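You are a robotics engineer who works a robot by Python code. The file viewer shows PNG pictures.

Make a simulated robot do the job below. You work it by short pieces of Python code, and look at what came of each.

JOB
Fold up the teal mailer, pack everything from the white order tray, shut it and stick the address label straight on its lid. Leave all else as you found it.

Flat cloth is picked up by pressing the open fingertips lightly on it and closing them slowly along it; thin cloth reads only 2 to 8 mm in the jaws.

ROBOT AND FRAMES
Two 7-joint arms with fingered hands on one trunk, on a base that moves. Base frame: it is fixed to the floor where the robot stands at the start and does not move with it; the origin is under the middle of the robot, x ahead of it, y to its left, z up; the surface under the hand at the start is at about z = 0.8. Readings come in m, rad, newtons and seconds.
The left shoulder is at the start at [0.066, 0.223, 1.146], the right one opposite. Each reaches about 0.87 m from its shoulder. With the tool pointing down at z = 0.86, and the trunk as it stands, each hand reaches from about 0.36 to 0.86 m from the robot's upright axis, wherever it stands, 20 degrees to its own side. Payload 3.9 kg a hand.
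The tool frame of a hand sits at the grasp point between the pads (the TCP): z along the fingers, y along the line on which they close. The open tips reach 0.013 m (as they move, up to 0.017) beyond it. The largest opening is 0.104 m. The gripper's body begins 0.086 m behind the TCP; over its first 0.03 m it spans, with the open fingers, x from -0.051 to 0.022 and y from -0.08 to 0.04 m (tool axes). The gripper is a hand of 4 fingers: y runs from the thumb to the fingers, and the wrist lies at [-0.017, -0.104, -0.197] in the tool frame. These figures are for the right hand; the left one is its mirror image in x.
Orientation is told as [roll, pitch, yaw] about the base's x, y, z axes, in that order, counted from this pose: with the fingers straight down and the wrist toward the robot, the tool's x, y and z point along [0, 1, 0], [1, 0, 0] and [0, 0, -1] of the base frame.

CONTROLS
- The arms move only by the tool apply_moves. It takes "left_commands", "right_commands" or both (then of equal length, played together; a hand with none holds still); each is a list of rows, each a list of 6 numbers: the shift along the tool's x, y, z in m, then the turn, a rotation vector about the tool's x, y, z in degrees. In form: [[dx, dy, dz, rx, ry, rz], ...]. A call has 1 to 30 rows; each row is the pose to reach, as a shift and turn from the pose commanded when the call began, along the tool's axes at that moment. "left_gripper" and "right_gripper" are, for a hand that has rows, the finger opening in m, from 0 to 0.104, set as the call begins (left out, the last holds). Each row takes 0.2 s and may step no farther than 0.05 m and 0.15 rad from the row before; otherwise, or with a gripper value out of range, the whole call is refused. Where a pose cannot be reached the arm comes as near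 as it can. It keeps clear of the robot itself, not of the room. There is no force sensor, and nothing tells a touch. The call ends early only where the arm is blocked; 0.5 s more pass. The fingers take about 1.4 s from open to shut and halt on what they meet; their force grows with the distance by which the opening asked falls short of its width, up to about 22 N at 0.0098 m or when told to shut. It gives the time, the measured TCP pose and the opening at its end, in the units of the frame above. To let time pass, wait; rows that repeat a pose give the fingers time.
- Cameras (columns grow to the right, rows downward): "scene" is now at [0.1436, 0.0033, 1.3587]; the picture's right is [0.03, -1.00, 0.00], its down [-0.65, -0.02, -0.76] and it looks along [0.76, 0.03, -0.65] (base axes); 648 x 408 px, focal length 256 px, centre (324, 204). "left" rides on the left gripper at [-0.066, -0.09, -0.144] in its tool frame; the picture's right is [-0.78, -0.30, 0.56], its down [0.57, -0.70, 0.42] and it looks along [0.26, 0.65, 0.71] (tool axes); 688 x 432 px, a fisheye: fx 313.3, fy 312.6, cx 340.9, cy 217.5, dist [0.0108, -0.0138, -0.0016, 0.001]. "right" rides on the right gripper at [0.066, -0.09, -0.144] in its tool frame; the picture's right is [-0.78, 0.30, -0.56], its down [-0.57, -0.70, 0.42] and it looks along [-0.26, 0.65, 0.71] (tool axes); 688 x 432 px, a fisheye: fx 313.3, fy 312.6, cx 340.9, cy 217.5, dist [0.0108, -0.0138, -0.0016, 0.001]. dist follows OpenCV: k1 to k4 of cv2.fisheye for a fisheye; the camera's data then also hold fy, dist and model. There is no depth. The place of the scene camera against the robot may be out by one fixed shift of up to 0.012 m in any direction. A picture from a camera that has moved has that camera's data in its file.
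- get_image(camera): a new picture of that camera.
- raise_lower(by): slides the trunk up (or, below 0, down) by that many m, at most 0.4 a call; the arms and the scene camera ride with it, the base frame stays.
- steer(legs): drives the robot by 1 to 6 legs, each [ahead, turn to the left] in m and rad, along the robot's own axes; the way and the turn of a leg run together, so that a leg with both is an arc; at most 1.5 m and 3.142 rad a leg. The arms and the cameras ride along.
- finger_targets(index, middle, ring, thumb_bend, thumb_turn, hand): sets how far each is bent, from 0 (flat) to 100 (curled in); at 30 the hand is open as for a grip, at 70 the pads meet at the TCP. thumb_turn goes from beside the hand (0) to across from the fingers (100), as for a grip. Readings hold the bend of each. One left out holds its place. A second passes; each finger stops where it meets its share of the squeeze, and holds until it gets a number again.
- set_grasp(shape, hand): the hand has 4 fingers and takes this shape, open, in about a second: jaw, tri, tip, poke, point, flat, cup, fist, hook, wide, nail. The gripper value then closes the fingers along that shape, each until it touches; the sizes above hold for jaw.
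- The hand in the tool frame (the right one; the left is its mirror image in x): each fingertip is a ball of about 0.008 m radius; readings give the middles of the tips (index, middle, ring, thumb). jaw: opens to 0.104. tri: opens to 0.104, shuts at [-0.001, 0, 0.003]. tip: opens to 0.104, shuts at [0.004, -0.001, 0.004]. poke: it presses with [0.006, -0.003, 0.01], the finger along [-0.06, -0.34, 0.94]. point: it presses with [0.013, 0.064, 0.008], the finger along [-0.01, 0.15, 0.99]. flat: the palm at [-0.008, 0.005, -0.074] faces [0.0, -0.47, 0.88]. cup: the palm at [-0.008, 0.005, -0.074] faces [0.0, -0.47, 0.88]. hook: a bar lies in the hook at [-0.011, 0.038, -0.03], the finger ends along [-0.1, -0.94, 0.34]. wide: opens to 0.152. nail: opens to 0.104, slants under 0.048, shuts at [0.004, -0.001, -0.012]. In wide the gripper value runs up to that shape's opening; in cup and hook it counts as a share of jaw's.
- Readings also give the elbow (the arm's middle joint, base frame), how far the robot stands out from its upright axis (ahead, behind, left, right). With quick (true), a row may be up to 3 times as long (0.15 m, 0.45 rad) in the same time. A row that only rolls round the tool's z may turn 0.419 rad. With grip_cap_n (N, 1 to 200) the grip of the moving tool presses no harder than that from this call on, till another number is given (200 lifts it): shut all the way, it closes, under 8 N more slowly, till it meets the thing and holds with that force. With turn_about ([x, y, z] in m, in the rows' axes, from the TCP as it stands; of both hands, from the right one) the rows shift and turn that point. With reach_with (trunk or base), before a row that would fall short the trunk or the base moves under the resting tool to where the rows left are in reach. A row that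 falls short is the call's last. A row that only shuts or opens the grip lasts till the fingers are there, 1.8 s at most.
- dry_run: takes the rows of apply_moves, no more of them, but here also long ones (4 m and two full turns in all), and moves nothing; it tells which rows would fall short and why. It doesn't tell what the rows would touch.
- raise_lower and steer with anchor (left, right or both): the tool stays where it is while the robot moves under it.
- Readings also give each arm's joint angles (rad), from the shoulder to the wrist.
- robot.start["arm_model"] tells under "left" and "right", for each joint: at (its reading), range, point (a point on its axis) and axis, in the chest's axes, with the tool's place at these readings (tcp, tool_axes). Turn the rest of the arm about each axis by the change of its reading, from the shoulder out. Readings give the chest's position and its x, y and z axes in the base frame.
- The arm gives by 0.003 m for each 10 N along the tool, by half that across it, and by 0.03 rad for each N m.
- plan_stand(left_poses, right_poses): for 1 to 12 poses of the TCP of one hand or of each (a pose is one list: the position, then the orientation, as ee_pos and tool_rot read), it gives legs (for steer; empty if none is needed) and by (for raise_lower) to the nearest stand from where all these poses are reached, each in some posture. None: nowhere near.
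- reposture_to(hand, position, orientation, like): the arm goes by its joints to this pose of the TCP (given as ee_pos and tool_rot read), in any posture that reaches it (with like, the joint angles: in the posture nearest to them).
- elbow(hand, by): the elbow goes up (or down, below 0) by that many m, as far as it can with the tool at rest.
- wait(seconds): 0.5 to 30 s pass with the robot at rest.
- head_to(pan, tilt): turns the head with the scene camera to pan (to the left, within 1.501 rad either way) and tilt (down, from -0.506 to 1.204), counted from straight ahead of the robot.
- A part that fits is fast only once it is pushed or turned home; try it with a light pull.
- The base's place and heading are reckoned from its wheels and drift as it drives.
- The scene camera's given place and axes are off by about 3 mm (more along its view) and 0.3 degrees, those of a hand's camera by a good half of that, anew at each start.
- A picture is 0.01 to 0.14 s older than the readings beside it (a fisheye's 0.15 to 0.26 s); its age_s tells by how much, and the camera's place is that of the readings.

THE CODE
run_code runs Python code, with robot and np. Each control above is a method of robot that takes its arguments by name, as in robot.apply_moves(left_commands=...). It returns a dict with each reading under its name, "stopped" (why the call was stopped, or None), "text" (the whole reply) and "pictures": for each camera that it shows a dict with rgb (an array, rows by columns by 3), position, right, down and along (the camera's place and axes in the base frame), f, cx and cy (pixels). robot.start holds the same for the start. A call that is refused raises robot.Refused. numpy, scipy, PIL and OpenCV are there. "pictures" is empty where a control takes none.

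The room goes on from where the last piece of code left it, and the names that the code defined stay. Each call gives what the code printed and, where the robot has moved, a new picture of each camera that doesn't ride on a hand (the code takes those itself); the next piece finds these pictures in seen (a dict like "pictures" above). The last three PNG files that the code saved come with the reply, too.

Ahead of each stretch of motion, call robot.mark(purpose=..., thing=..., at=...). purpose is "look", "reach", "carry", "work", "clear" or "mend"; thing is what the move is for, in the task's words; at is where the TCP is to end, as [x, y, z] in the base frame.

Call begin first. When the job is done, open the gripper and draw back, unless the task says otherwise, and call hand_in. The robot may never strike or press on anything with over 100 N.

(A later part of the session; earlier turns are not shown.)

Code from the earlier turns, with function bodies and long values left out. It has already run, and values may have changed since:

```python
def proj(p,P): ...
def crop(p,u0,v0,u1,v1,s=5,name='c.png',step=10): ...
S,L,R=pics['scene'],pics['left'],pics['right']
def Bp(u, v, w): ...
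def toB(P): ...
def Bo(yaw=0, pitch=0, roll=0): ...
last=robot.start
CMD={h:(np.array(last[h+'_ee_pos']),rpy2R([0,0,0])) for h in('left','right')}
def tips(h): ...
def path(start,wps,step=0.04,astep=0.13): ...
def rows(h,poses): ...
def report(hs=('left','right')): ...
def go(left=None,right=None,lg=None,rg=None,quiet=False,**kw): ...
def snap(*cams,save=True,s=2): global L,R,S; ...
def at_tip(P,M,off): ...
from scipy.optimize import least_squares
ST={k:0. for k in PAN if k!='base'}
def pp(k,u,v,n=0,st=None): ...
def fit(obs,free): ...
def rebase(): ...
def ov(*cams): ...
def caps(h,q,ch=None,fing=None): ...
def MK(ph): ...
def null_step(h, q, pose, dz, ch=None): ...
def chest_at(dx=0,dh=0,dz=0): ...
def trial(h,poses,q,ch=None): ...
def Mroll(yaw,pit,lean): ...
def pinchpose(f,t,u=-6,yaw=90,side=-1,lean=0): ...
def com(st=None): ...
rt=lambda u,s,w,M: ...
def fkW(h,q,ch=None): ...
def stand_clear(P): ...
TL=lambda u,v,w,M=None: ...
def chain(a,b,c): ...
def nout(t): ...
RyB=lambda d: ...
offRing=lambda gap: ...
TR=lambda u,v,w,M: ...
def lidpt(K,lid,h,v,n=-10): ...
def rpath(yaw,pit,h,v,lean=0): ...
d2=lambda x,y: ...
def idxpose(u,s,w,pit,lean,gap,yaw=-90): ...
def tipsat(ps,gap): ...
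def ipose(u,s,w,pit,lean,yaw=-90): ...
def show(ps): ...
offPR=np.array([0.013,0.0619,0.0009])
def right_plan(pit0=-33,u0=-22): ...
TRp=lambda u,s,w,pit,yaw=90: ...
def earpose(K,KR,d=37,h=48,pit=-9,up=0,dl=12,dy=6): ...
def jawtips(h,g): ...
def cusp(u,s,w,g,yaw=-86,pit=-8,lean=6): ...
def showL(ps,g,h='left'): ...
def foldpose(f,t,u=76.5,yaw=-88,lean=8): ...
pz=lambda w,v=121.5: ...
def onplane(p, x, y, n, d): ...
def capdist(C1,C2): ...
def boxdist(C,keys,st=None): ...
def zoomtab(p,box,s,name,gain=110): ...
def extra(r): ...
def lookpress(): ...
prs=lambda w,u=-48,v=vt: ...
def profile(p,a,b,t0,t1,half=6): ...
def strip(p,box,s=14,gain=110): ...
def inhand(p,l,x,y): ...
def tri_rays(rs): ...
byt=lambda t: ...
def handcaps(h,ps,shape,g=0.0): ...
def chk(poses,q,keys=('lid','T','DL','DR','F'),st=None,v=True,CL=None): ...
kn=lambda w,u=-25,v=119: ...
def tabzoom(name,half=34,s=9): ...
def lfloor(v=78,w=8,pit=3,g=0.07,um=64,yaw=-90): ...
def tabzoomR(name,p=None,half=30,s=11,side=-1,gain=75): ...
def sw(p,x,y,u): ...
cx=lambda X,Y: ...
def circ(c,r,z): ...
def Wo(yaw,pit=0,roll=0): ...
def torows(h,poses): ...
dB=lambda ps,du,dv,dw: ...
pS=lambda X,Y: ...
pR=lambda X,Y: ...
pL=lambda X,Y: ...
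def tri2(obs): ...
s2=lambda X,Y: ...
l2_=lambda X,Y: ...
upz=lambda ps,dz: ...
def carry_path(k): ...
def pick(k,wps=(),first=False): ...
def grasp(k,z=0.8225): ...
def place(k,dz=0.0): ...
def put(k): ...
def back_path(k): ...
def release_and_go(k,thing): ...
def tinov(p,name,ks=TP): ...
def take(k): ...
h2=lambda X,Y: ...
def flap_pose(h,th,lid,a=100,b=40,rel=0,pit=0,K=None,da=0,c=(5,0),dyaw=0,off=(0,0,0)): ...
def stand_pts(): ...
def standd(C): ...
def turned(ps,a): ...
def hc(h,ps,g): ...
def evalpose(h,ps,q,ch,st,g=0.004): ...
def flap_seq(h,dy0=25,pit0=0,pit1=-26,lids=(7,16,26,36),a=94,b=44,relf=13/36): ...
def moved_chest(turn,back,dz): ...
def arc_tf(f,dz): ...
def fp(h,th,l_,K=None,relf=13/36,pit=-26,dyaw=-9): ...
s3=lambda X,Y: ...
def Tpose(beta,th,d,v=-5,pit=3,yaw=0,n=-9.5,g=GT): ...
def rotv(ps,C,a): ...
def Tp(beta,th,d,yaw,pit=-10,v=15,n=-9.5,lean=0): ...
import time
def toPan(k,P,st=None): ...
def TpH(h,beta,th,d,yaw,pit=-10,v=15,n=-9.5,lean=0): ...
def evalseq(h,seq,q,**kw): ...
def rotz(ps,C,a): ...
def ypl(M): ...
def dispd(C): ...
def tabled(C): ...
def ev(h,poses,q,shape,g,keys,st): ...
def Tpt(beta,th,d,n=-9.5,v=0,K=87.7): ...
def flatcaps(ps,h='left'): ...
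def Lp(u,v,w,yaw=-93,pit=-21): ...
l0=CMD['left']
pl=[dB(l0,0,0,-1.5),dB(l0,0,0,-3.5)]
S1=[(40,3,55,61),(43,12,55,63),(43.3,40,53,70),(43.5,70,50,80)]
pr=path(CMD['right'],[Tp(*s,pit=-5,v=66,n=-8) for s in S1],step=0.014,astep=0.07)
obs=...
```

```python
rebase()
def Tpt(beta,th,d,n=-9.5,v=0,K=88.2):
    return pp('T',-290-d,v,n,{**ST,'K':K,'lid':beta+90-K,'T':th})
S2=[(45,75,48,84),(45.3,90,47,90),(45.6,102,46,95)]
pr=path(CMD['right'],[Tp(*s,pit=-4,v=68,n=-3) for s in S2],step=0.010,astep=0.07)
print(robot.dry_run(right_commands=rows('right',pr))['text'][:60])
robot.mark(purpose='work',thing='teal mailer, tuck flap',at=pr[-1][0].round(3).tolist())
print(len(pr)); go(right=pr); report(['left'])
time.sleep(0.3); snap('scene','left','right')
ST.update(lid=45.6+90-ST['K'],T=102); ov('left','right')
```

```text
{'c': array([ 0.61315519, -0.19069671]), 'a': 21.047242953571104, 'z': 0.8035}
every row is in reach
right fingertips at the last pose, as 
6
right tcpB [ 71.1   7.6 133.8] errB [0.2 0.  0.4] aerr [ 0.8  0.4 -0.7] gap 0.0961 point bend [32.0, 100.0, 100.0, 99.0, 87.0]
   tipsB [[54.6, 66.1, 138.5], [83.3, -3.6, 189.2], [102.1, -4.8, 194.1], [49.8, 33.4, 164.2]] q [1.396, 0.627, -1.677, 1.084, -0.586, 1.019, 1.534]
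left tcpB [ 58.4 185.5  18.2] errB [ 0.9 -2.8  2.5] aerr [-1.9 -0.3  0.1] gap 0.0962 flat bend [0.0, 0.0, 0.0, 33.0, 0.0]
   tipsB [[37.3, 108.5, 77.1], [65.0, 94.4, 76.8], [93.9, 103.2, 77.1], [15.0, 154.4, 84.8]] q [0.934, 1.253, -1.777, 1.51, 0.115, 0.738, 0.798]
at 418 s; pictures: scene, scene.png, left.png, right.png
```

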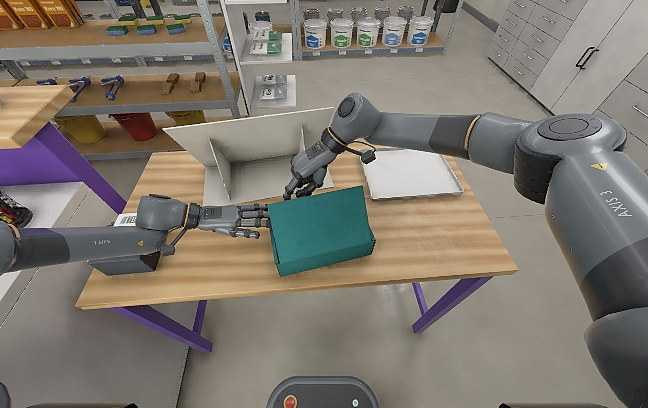

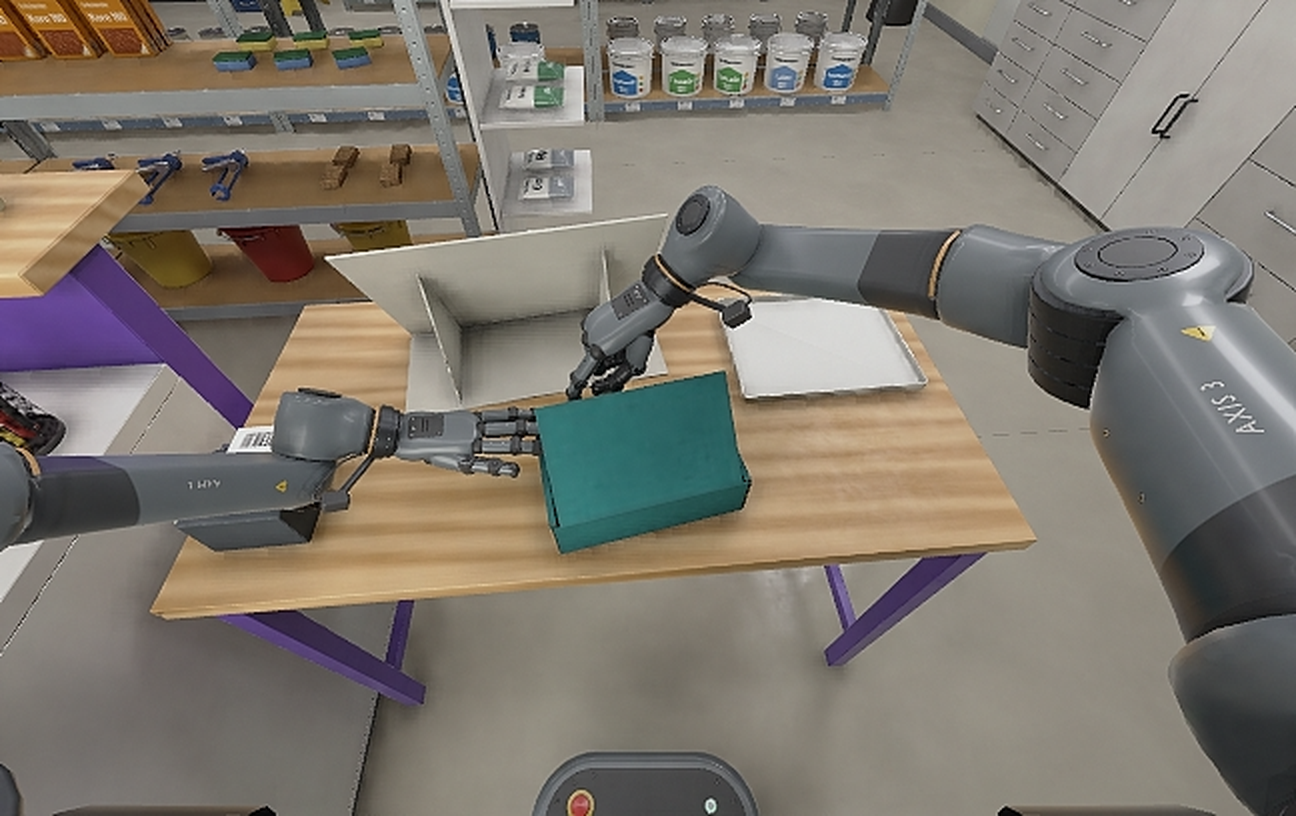

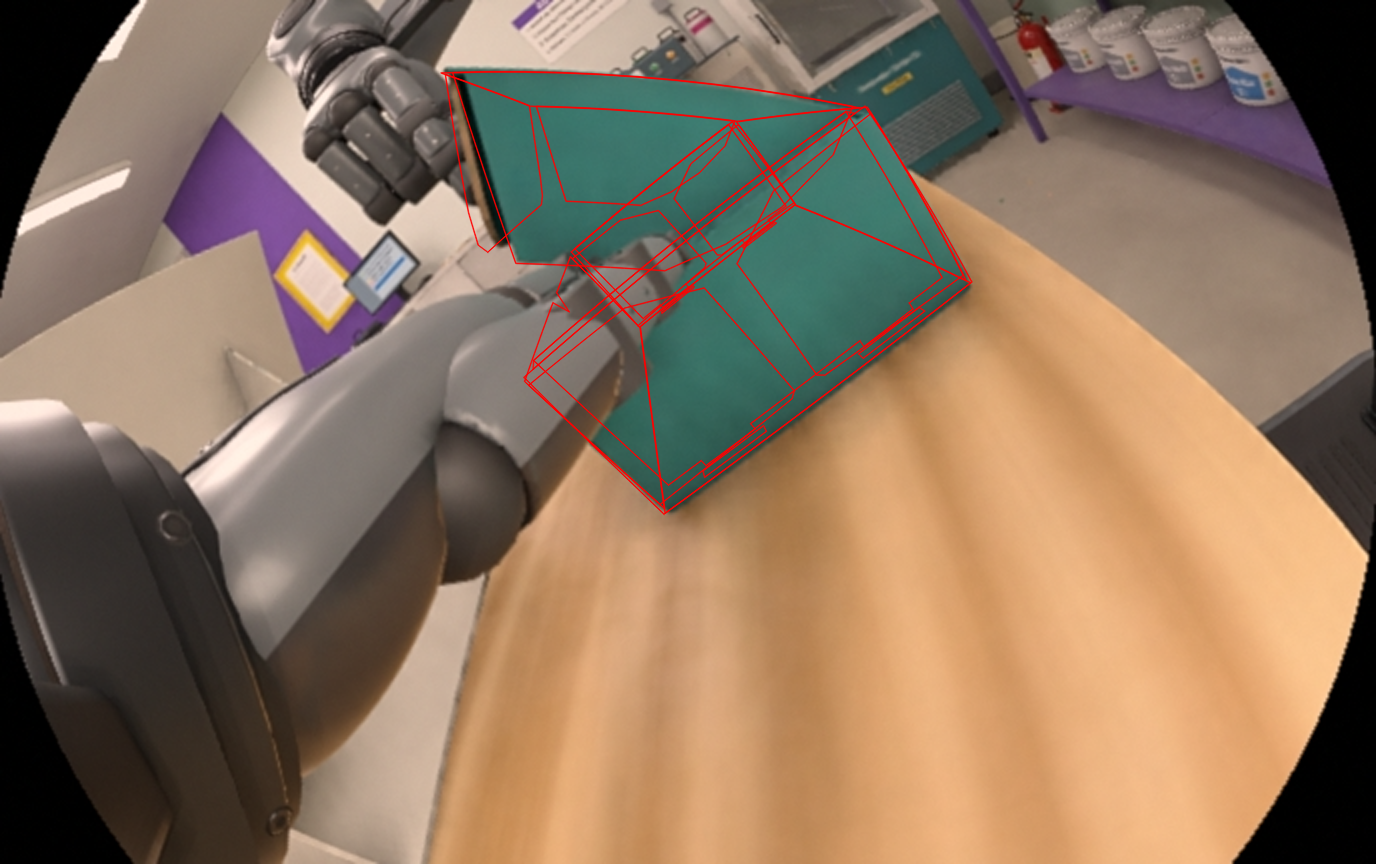

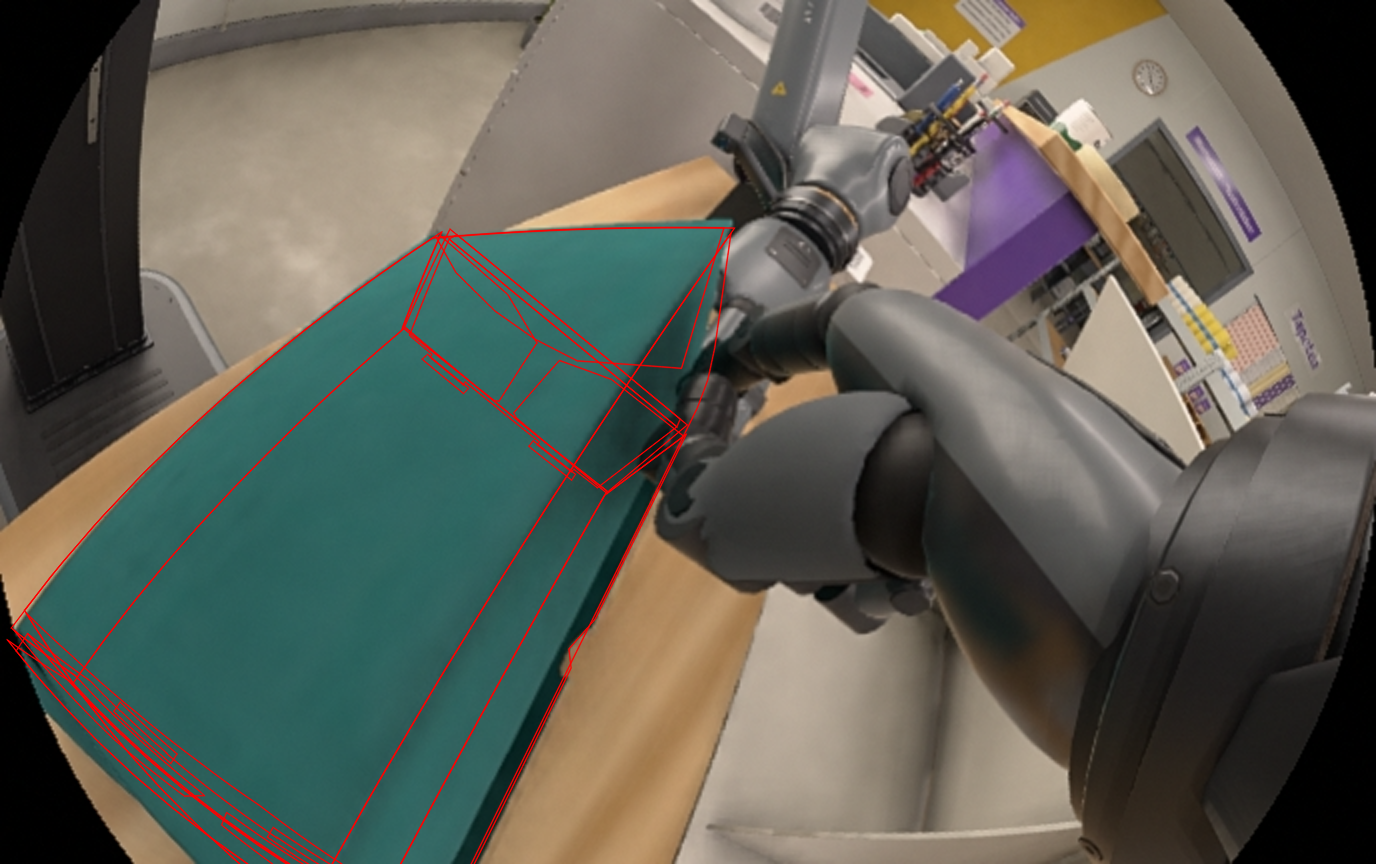

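```python
obs=[(L,(667,513),'base',(73.4,124.5)),(L,(970,288),'base',(-73.4,124.5)),(L,(868,113),'K',(-148.5,121)),(L,(516,262),'DL',(-261,179)),(L,(448,69),'lid',(-290,113.5)),(L,(502,243),'T',(-358,90)),
(R,(440,233),'K',(-148.5,121)),(R,(730,222),'lid',(-290,113.5))]
fit(obs,['du','dv','lid','DL','T']); rebase()
print('beta',ST['K']-90+ST['lid'],'tips in T',toPan('T',toB(tips('right'))).round(1))
print('cmd tip in T',toPan('T',toB(CMD['right'][0]+CMD['right'][1]@offPR)).round(1))
offRL=np.array([0.0395,0.097,-0.0233])
def Lr(u,v,w,yaw=-75,pit=-18): return at_tip(Bp(u,v,w),Bo(yaw,pit),offRL)
l0=CMD['left']
wl=[dB(l0,0,0,4.5),dB(l0,0,14,16),dB(l0,-4,46,28),Lr(-10,158,104,-88,-19),Lr(-95,150,90,-80,-18),Lr(-103,100,62),Lr(-96,78,53),Lr(-84,78,52)]
pl=path(l0,wl,step=0.035)
q=np.array(last['left_joint angles']); stx={**ST,'lid':44.5,'T':66}
for ps in pl:
    o,q=trial('left',[ps],q); C=flatcaps(ps); C2=caps('left',q); A={**C,**C2}
    print(toB(ps[0]).round(),boxdist(A,['DL','lid','T'],stx),boxdist(A,['BL','AL','F']),boxdist(A,['K']),dispd(A),tabled(A),o.round(2)[0])
print(robot.dry_run(left_commands=rows('left',pl))['text'][:300])
```

```text
{'du': -0.6, 'dv': -0.5, 'lid': 47.0, 'DL': 86.0, 'T': 107.1} res [0.9 3.4 3.6 1.1 2.7 0.7 1.  1.2]
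{'c': array([ 0.61277299, -0.19136926]), 'a': 21.047242953571104, 'z': 0.8035}
beta 45.13476985966583 tips in T [[-336.5   66.6  -10.2]
 [-305.1   -3.2  -59.2]
 [-309.5   -4.4  -78.2]
 [-311.5   33.9  -17.9]]
cmd tip in T [-337.    68.5   -7.6]
[ 58. 189.  20.] (3, 'dI', 'DL') (-3, 'dI', 'BL') (87, 't2', 'K') (40, 'hub') (69, 'dM') [15.37  0.    0.77  1.53]
[ 58. 203.  32.] (0, 'dI', 'DL') (4, 'dM', 'BL') (95, 't2', 'K') (40, 'hub') (81, 'dM') [14.58  0.    0.77  1.55]
[ 54. 235.  44.] (22, 'dM', 'DL') (20, 'dM', 'AL') (108, 'dI', 'K') (41, 'hub') (93, 'dM') [12.14  0.    0.76  1.57]
[ 27. 236.  45.] (16, 'dM', 'DL') (21, 'dM', 'AL') (86, 'dI', 'K') (42, 'hub') (93, 'dM') [14.69  0.    0.77  1.7 ]
[  1. 238.  47.] (19, 'dM', 'DL') (23, 'dM', 'AL') (66, 'dI', 'K') (48, 'hub') (94, 'dM') [13.47  0.    0.69  1.82]
[-26. 239.  49.] (22, 'dM', 'DL') (24, 'dM', 'AL') (49, 'dI', 'K') (54, 'hub') (95, 'dM') [11.32  0.    0.57  1.94]
[-52. 241.  50.] (24, 'dM', 'DL') (26, 'dM', 'AL') (40, 'dI', 'K') (72, 'hub') (96, 'dM') [8.64 0.   0.46 2.05]
[-84. 236.  46.] (22, 'dM', 'DL') (19, 'dM', 'AL') (24, 'dM', 'K') (84, 'wrist') (91, 'dM') [3.38 0.   0.32 2.19]
[-117.  232.   42.] (27, 'dM', 'DL') (20, 'dM', 'AL') (22, 'dM', 'K') (101, 'wrist') (87, 'dM') [0.74 0.   0.18 2.33]
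[-149.  227.   38.] (35, 'dR', 'lid') (27, 'dR', 'AL') (29, 'dR', 'K') (124, 'wrist') (82, 'dM') [13.49  0.    0.04  2.48]
[-156.  199.   24.] (17, 'dR', 'lid') (16, 'dR', 'AL') (15, 'dR', 'K') (140, 'wrist') (68, 'dM') [6.451e+01 0.000e+00 2.000e-02 2.490e+00]
[-163.  172.   10.] (22, 'dR', 'lid') (27, 'dR', 'AL') (19, 'dR', 'K') (159, 'wrist') (54, 'dM') [7.712e+01 0.000e+00 6.000e-02 2.460e+00]
[-156.  150.    1.] (21, 'dR', 'lid') (27, 'pR', 'AL') (12, 'dR', 'K') (161, 'wrist') (45, 'dM') [80.23  0.    0.11  2.4 ]
[-144.  150.   -0.] (12, 'dR', 'lid') (16, 'pR', 'AL') (1, 'dR', 'K') (152, 'wrist') (44, 'dM') [79.64  0.    0.14  2.37]
every row is in reach
left fingertips at the last pose, as now bent (base frame): [[0.459, -0.18, 0.855], [0.489, -0.174, 0.854], [0.505, -0.149, 0.855], [0.413, -0.159, 0.865]]
at 418 s; pictures: scene
```

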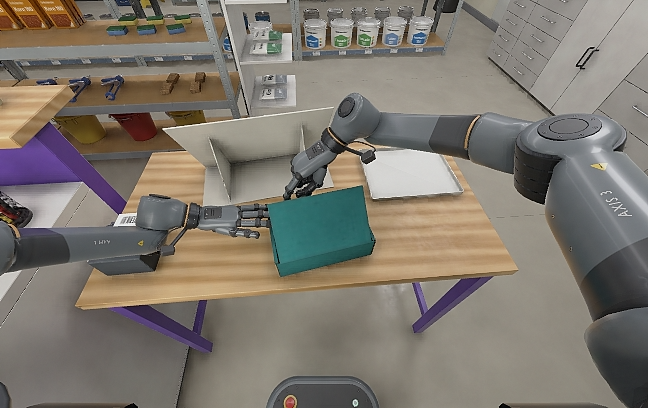

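```python
for yaw,pit,vt in [(-86,-22,76),(-90,-24,76),(-86,-28,76)]:
    wl=[dB(l0,0,0,4.5),dB(l0,0,14,16),dB(l0,-4,46,28),Lr(-10,160,104,-90,-20),Lr(-92,152,90,yaw,pit),Lr(-101,105,64,yaw,pit),Lr(-96,vt,53,yaw,pit),Lr(-84,vt,52,yaw,pit)]
    pl=path(l0,wl,step=0.04)
    q=np.array(last['left_joint angles']); print(yaw,pit)
    for ps in pl[3:]:
        o,q=trial('left',[ps],q); C=flatcaps(ps); C2=caps('left',q); A={**C,**C2}
        print(toB(ps[0]).round(),boxdist(A,['DL','lid','T'],stx),boxdist(A,['BL','AL','F']),boxdist(A,['K']),dispd(A),tabled(A),o.round(2)[0][[0,2]],q.round(2))
```

```text
-86 -22
[ 20. 238.  45.] (18, 'dM', 'DL') (23, 'dM', 'AL') (79, 'dI', 'K') (44, 'hub') (94, 'dM') [14.65  0.78] [ 0.91  1.49 -1.79  1.72  0.06  0.71  0.78]
[-15. 240.  47.] (23, 'dM', 'DL') (25, 'dM', 'AL') (56, 'dI', 'K') (47, 'hub') (95, 'dM') [12.13  0.64] [ 0.86  1.57 -1.78  1.87  0.08  0.64  0.72]
[-49. 243.  49.] (27, 'dM', 'DL') (28, 'dM', 'AL') (43, 'dI', 'K') (62, 'hub') (96, 'dM') [9.02 0.51] [ 0.8   1.65 -1.77  2.    0.1   0.57  0.65]
[-79. 239.  43.] (25, 'dM', 'DL') (22, 'dM', 'AL') (27, 'dM', 'K') (71, 'wrist') (92, 'dM') [4.56 0.41] [ 0.71  1.69 -1.75  2.1   0.19  0.5   0.51]
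[-108.  235.   38.] (30, 'dM', 'DL') (23, 'dM', 'AL') (25, 'dM', 'K') (78, 'wrist') (87, 'dM') [1.19 0.31] [ 0.61  1.71 -1.72  2.2   0.31  0.44  0.35]
[-137.  230.   32.] (36, 'dR', 'DL') (27, 'dR', 'AL') (30, 'dR', 'K') (93, 'wrist') (83, 'dM') [1.11 0.23] [ 0.51  1.73 -1.68  2.29  0.45  0.4   0.15]
[-142.  207.   19.] (17, 'dR', 'lid') (14, 'dR', 'AL') (14, 'dR', 'K') (98, 'wrist') (70, 'dM') [2.87 0.22] [ 0.47  1.65 -1.63  2.3   0.56  0.31  0.04]
[-146.  183.    6.] (19, 'dR', 'lid') (21, 'dR', 'AL') (17, 'dR', 'K') (103, 'wrist') (57, 'dM') [5.97 0.21] [ 0.4   1.56 -1.54  2.3   0.67  0.22 -0.07]
[-141.  154.   -5.] (18, 'dR', 'lid') (20, 'pR', 'AL') (13, 'dR', 'K') (110, 'wrist') (46, 'dM') [8.23 0.24] [ 0.34  1.44 -1.44  2.27  0.75  0.12 -0.14]
[-129.  154.   -6.] (6, 'pR', 'lid') (8, 'pR', 'AL') (1, 'dR', 'K') (102, 'wrist') (45, 'dM') [6.86 0.27] [ 0.42  1.44 -1.5   2.24  0.74  0.15 -0.1 ]
-90 -24
[ 20. 238.  45.] (18, 'dM', 'DL') (23, 'dM', 'AL') (79, 'dI', 'K') (44, 'hub') (94, 'dM') [14.65  0.78] [ 0.91  1.49 -1.79  1.72  0.06  0.71  0.78]
[-15. 240.  47.] (23, 'dM', 'DL') (25, 'dM', 'AL') (56, 'dI', 'K') (47, 'hub') (95, 'dM') [12.13  0.64] [ 0.86  1.57 -1.78  1.87  0.08  0.64  0.72]
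[-49. 243.  49.] (27, 'dM', 'DL') (28, 'dM', 'AL') (43, 'dI', 'K') (62, 'hub') (96, 'dM') [9.02 0.51] [ 0.8   1.65 -1.77  2.    0.1   0.57  0.65]
[-77. 239.  42.] (26, 'dM', 'DL') (23, 'dM', 'AL') (28, 'dM', 'K') (67, 'wrist') (92, 'dM') [4.99 0.44] [ 0.72  1.67 -1.75  2.07  0.17  0.54  0.53]
[-104.  235.   36.] (31, 'dM', 'DL') (24, 'dM', 'AL') (26, 'dM', 'K') (68, 'wrist') (86, 't1') [1.98 0.38] [ 0.65  1.68 -1.74  2.14  0.24  0.51  0.4 ]
[-131.  231.   29.] (36, 'dR', 'DL') (27, 'dR', 'AL') (30, 'dR', 'K') (75, 'wrist') (79, 't1') [0.61 0.32] [ 0.57  1.69 -1.73  2.19  0.31  0.5   0.27]
[-136.  208.   16.] (17, 'dR', 'lid') (14, 'dR', 'AL') (14, 'dR', 'K') (78, 'wrist') (66, 't1') [0.67 0.32] [ 0.54  1.61 -1.7   2.2   0.37  0.42  0.2 ]
[-140.  184.    3.] (19, 'dR', 'lid') (20, 'dR', 'AL') (17, 'dR', 'K') (82, 'wrist') (53, 't1') [1.2  0.32] [ 0.51  1.53 -1.66  2.19  0.44  0.34  0.14]
[-136.  155.   -8.] (15, 'pR', 'lid') (16, 'pR', 'AL') (13, 'dR', 'K') (90, 'wrist') (42, 't1') [1.55 0.35] [ 0.5   1.43 -1.62  2.17  0.48  0.27  0.11]
[-124.  155.   -9.] (5, 'pR', 'lid') (4, 'pR', 'AL') (1, 'dR', 'K') (83, 'wrist') (41, 't1') [1.07 0.38] [ 0.55  1.42 -1.65  2.13  0.47  0.29  0.15]
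-86 -28
[ 20. 238.  45.] (18, 'dM', 'DL') (23, 'dM', 'AL') (79, 'dI', 'K') (44, 'hub') (94, 'dM') [14.65  0.78] [ 0.91  1.49 -1.79  1.72  0.06  0.71  0.78]
[-15. 240.  47.] (23, 'dM', 'DL') (25, 'dM', 'AL') (56, 'dI', 'K') (47, 'hub') (95, 'dM') [12.13  0.64] [ 0.86  1.57 -1.78  1.87  0.08  0.64  0.72]
[-49. 243.  49.] (27, 'dM', 'DL') (28, 'dM', 'AL') (43, 'dI', 'K') (62, 'hub') (96, 'dM') [9.02 0.51] [ 0.8   1.65 -1.77  2.    0.1   0.57  0.65]
[-79. 237.  41.] (25, 'dM', 'DL') (22, 'dM', 'AL') (28, 'dM', 'K') (63, 'wrist') (91, 't1') [3.3  0.43] [ 0.69  1.67 -1.73  2.09  0.23  0.53  0.46]
[-108.  230.   32.] (30, 'dM', 'DL') (23, 'dM', 'AL') (25, 'dM', 'K') (64, 'wrist') (81, 't1') [0.63 0.36] [ 0.57  1.67 -1.7   2.16  0.37  0.52  0.27]
[-137.  224.   24.] (36, 'dR', 'DL') (27, 'dR', 'AL') (30, 'dR', 'K') (76, 'wrist') (72, 't1') [2.02 0.3 ] [ 0.47  1.66 -1.67  2.21  0.5   0.52  0.08]
[-141.  200.   11.] (17, 'dR', 'lid') (14, 'dR', 'AL') (14, 'dR', 'K') (80, 'wrist') (59, 't1') [3.68 0.3 ] [ 0.44  1.58 -1.64  2.21  0.57  0.45  0.01]
[-146.  177.   -2.] (19, 'dR', 'lid') (21, 'dR', 'AL') (17, 'dR', 'K') (86, 'wrist') (46, 't1') [6.   0.31] [ 0.41  1.5  -1.59  2.21  0.64  0.37 -0.08]
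[-141.  148.  -13.] (19, 'pR', 'lid') (19, 'pR', 'AL') (13, 'dR', 'K') (93, 'wrist') (35, 't1') [7.69 0.33] [ 0.39  1.4  -1.53  2.18  0.71  0.29 -0.13]
[-129.  148.  -14.] (9, 'pR', 'lid') (8, 'pR', 'AL') (1, 'dR', 'K') (85, 'wrist') (34, 't1') [6.18 0.36] [ 0.44  1.39 -1.56  2.15  0.69  0.31 -0.08]
at 418 s; pictures: none, as the robot has not moved
```

```python
yaw,pit,vt=-85,-24,80
wl=[dB(l0,0,0,4.5),dB(l0,0,14,16),dB(l0,-4,46,28),Lr(-10,160,104,-90,-20),Lr(-92,152,90,yaw,pit),Lr(-102,107,66,yaw,pit),Lr(-96,vt,55,yaw,pit),Lr(-87,vt,54,yaw,pit)]
pl=path(l0,wl,step=0.04)
pr=path(CMD['right'],[Tp(44,86,46.5,89,pit=-4,v=68,n=-6),Tp(43,66,47,83,pit=-4,v=68,n=-6)],step=0.016,astep=0.09)
print(len(pr),len(pl))
pl=[l0]*len(pr)+pl
d=robot.dry_run(left_commands=rows('left',pl))['text']; print(d[:60])
if d.startswith('every row'):
    robot.mark(purpose='work',thing='teal mailer, back it up for the tuck',at=pl[-1][0].round(3).tolist())
    go(left=pl,right=pr)
    time.sleep(0.3); snap('scene','left','right')
    ST.update(lid=43+90-ST['K'],T=66); ov('left','right','scene')
```

```text
4 13
every row is in reach
left fingertips at the last pose, as n
left tcpB [-134.4  155.8   -7.4] errB [-1.1  0.4 -0.7] aerr [-0.7 -0.   0.2] gap 0.0962 flat bend [0.0, 0.0, 0.0, 33.0, 0.0]
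   tipsB [[-143.1, 78.9, 54.3], [-114.9, 68.4, 54.0], [-87.6, 81.3, 54.0], [-173.0, 120.9, 60.2]] q [0.391, 1.449, -1.497, 2.25, 0.808, 0.202, -0.18]
right tcpB [ 71.9   3.4 165.4] errB [-0.6 -1.7 -0.1] aerr [0.4 0.4 0. ] gap 0.0961 point bend [29.0, 100.0, 100.0, 99.0, 87.0]
   tipsB [[66.1, 67.0, 170.8], [82.0, -9.7, 220.8], [100.3, -14.5, 225.6], [56.3, 33.1, 195.7]] q [1.457, 0.752, -1.682, 1.262, -0.614, 0.873, 1.763]
at 422 s; pictures: scene, left.png, right.png, scene.png
```

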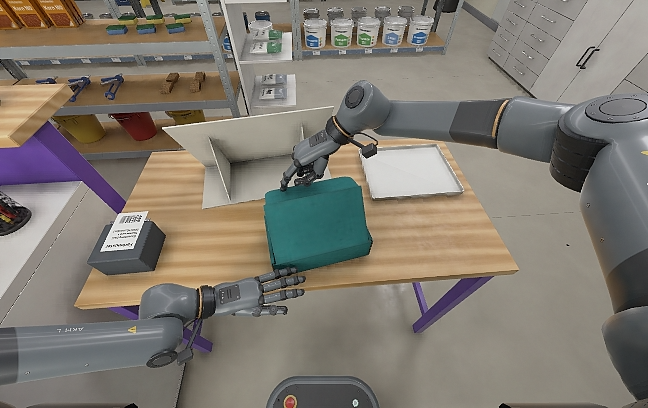

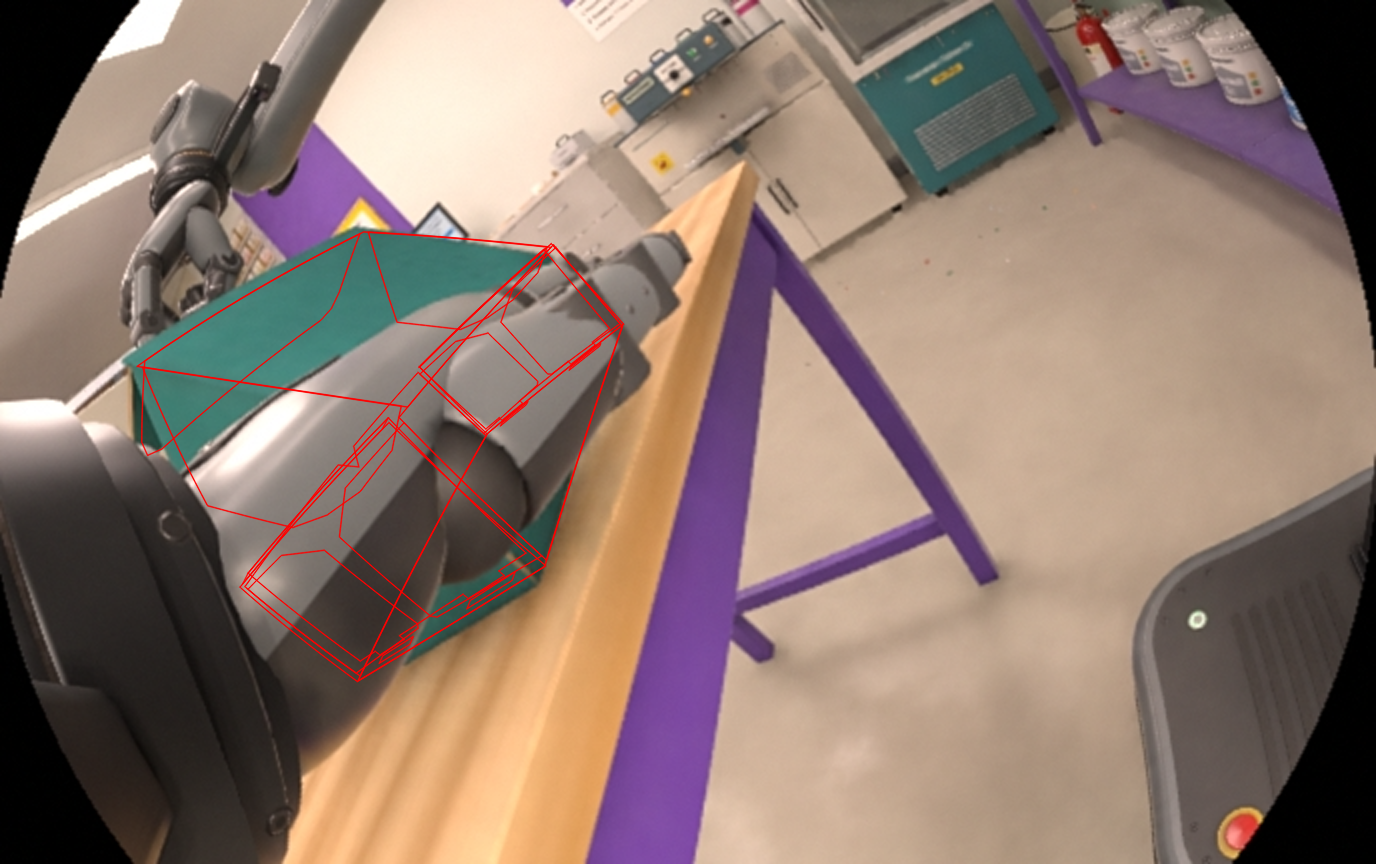

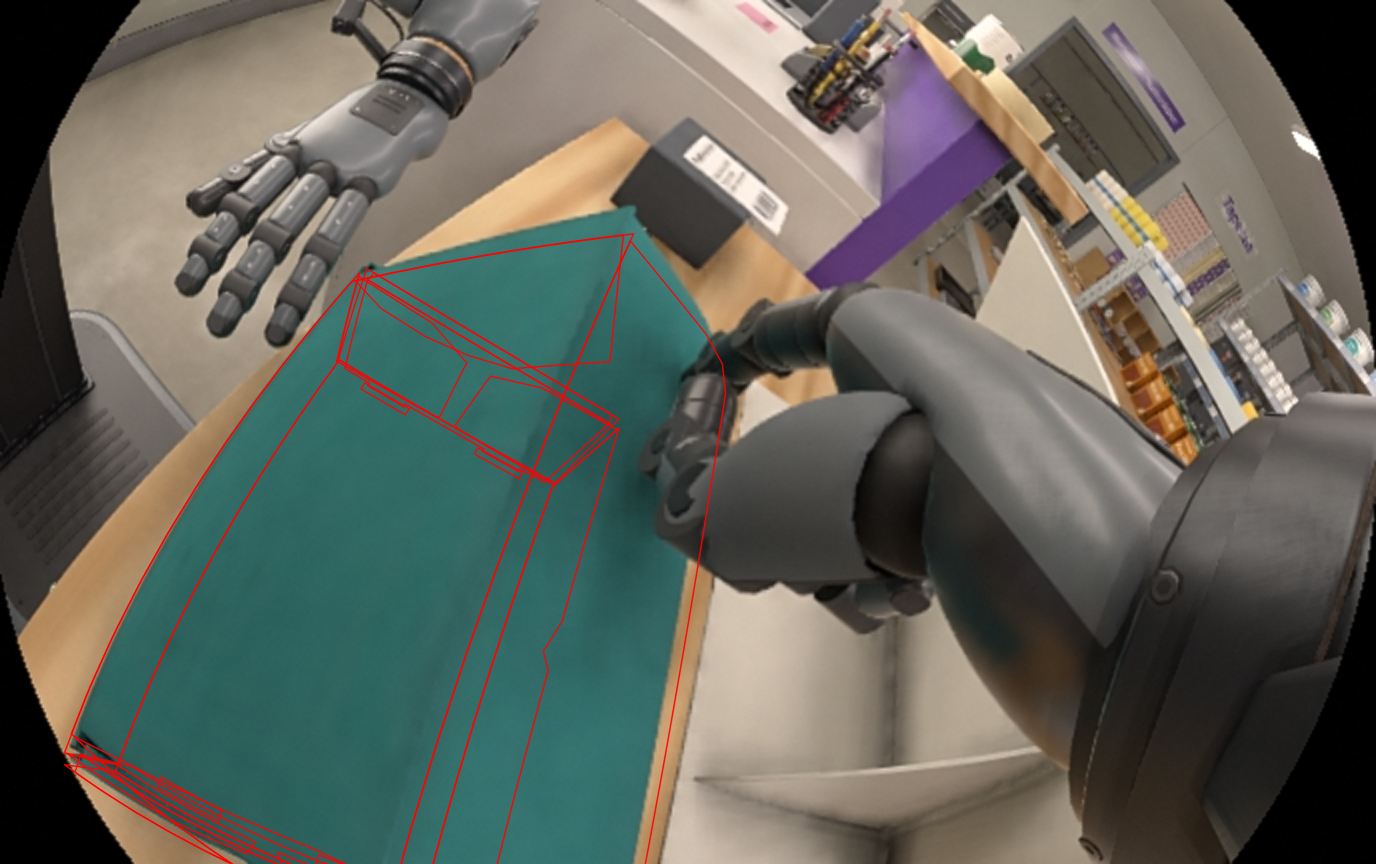

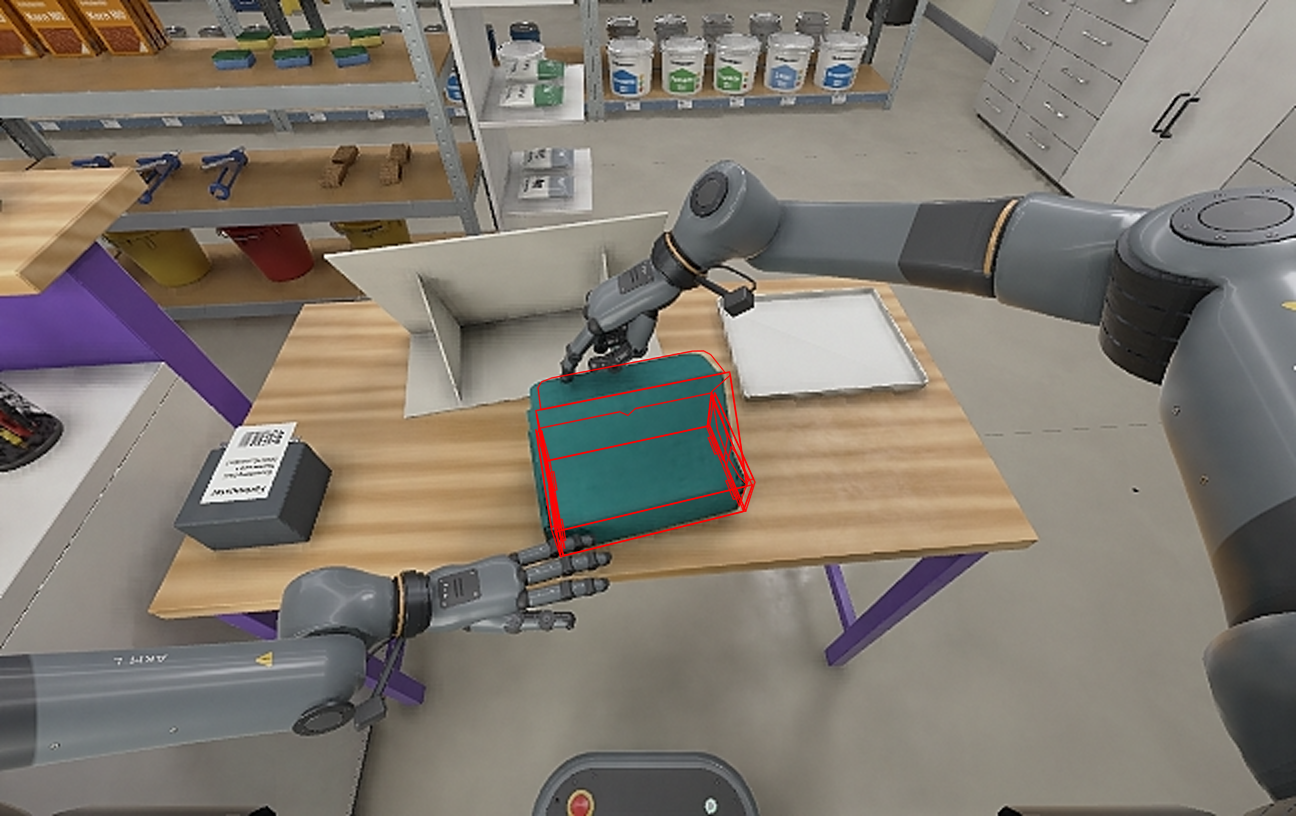

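```python
obs=[(L,(540,582),'base',(-73.4,124.5)),(L,(124,360),'lid',(-290,113.5)),(L,(358,227),'lid',(-290,-113.5)),
(R,(372,265),'K',(-148.5,121)),(R,(633,207),'lid',(-290,113.5)),(R,(72,745),'K',(-148.5,-121)),
(S,(722,374),'lid',(-290,-113.5)),(S,(528,412),'lid',(-290,113.5)),(S,(738,510),'base',(-73.4,-124.5)),(S,(745,484),'K',(-148.5,-121))]
fit(obs,['du','dv','da','lid']); rebase()
def f(x):
    st={**ST,'T':x[0]}; out=[]
    for px in [(686,570),(660,740),(638,860)]:
        uv=proj(R,np.array([Bp(*pp('T',-358,v,st=st)) for v in np.linspace(-100,90,200)])); out.append(np.linalg.norm(uv-np.array(px)/2,axis=1).min())
    return out
r=least_squares(f,[72.],diff_step=0.01); ST['T']=float(r.x[0]); print(r.x,r.fun)
print('beta',ST['K']-90+ST['lid'],'tips in T',toPan('T',toB(tips('right'))).round(1)); report()
ov('right'); crop(S,250,175,390,290,8,'c.png'); crop(R,20,330,120,432,9,'c2.png')
```

```text
{'du': 1.6, 'dv': 7.2, 'da': 0.3, 'lid': 41.8} res [1.3 0.9 0.8 2.3 0.9 2.9 1.4 0.2 0.8 0.6]
{'c': array([ 0.61168594, -0.18409706]), 'a': 21.392162714485064, 'z': 0.8035}
[70.74261879] [1.22583939 0.85873242 0.53822734]
beta 39.982260534800226 tips in T [[-341.    59.4   -5.8]
 [-337.8  -17.3  -58. ]
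 [-353.1  -22.3  -68.9]
 [-322.8   25.6  -25.4]]
left tcpB [-135.1  149.5   -7.4] errB [-1.1  0.4 -0.7] aerr [-0.7 -0.   0.2] gap 0.0962 flat bend [0.0, 0.0, 0.0, 33.0, 0.0]
   tipsB [[-144.3, 72.6, 54.3], [-116.2, 62.0, 54.0], [-88.8, 74.7, 54.0], [-174.0, 114.8, 60.2]] q [0.391, 1.449, -1.497, 2.25, 0.808, 0.202, -0.18]
right tcpB [ 70.3  -4.2 165.4] errB [-0.6 -1.7 -0.1] aerr [0.4 0.4 0. ] gap 0.0961 point bend [29.0, 100.0, 100.0, 99.0, 87.0]
   tipsB [[64.9, 59.4, 170.8], [80.3, -17.3, 220.8], [98.5, -22.3, 225.6], [54.8, 25.6, 195.7]] q [1.457, 0.752, -1.682, 1.262, -0.614, 0.873, 1.763]
at 422 s; pictures: right.png, c.png, c2.png
```

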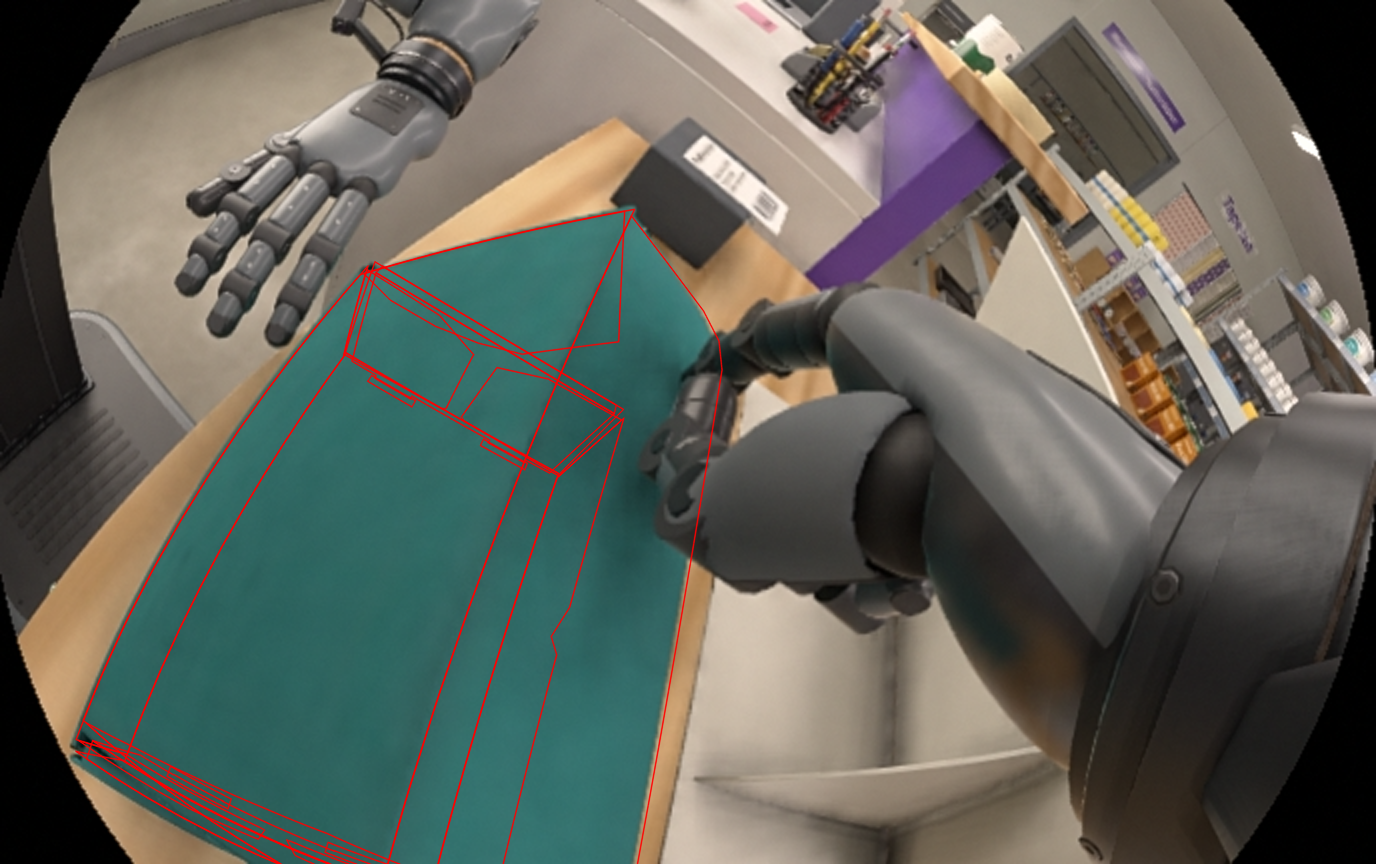

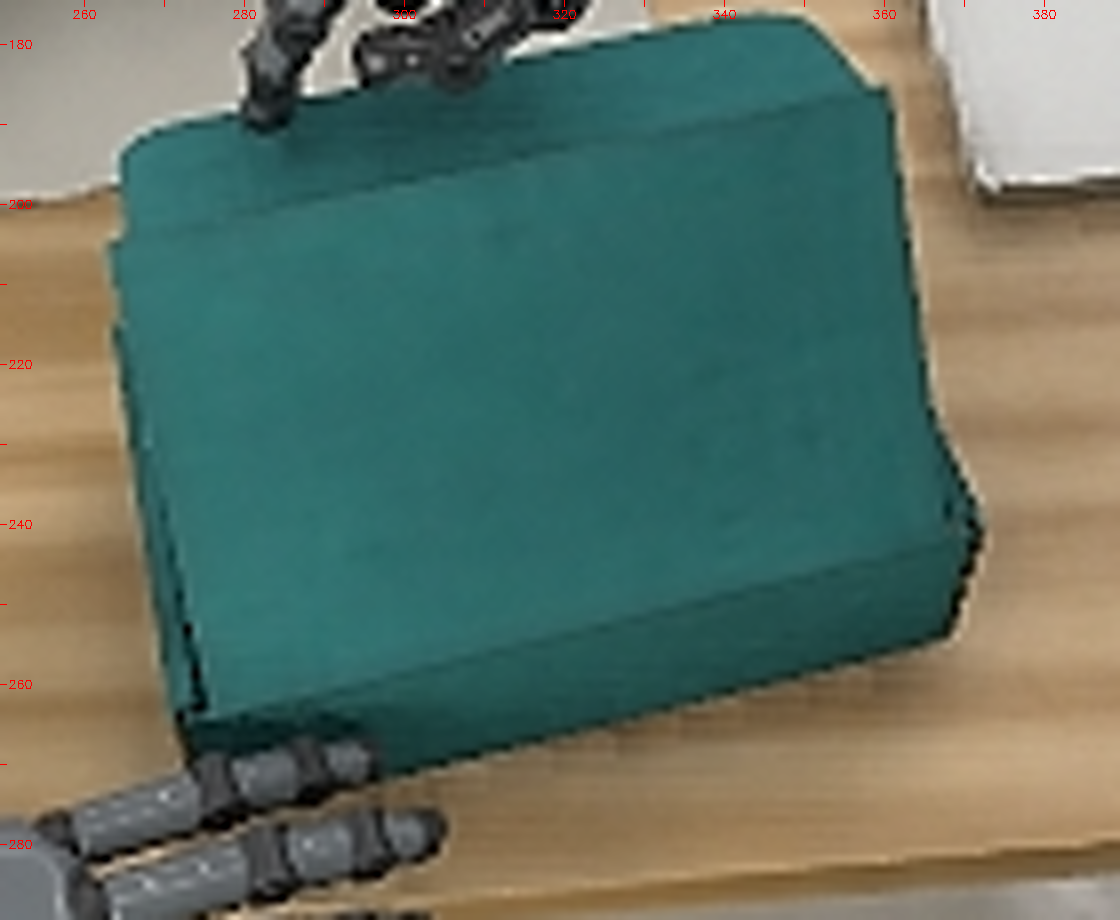

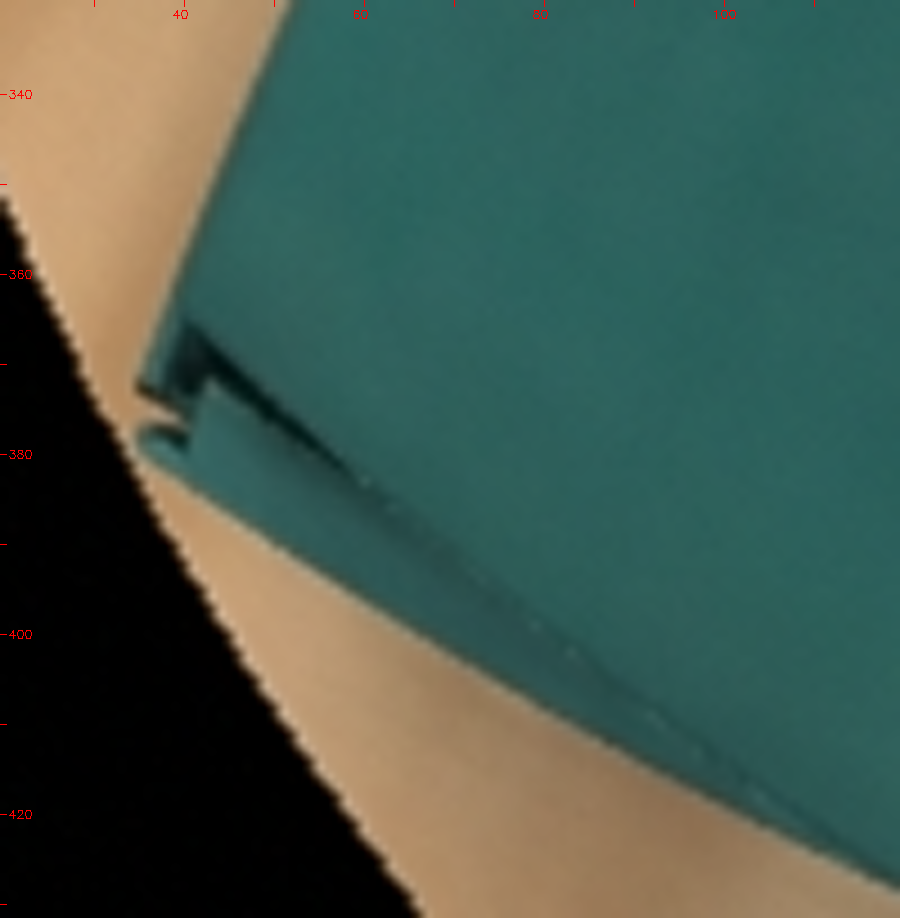

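```python
l0=CMD['left']; pl=[dB(l0,2,0,0),dB(l0,4.5,0,0)]
S3=[(42.5,86,50,88),(47,103,49,94),(52,107,48.5,96),(57,107,48,97)]
pr=path(CMD['right'],[Tp(*s,pit=-4,v=60,n=-7) for s in S3],step=0.011,astep=0.07)
d=robot.dry_run(right_commands=rows('right',pr+[Tp(62,106,47,97,pit=-4,v=60,n=-7),Tp(66,103,46,97,pit=-4,v=60,n=-7)]))['text']; print(d[:60])
robot.mark(purpose='work',thing='teal mailer, tuck flap',at=pr[-1][0].round(3).tolist())
print(len(pr)); go(left=pl,right=pr)
time.sleep(0.3); snap('scene','left','right')
ST.update(lid=57+90-ST['K'],T=107); ov('left','right','scene')
```

```text
every row is in reach
right fingertips at the last pose, as 
8
left tcpB [-129.8  148.3   -8. ] errB [-0.4 -0.8 -1.3] aerr [-0.7 -0.2 -0. ] gap 0.0962 flat bend [0.0, 0.0, 0.0, 33.0, 0.0]
   tipsB [[-139.6, 71.5, 53.7], [-111.5, 60.7, 53.5], [-84.0, 73.6, 54.3], [-169.1, 113.8, 59.5]] q [0.417, 1.443, -1.517, 2.234, 0.796, 0.211, -0.159]
right tcpB [ 83.    1.9 102.6] errB [-0.3  1.7 -1.9] aerr [ 0.2  0.2 -0. ] gap 0.0961 point bend [30.0, 100.0, 100.0, 99.0, 87.0]
   tipsB [[62.6, 60.3, 106.1], [95.8, -8.1, 158.1], [114.7, -8.4, 163.0], [60.6, 27.1, 132.7]] q [1.361, 0.511, -1.689, 0.899, -0.574, 1.094, 1.435]
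at 424 s; pictures: scene, left.png, right.png, scene.png
```

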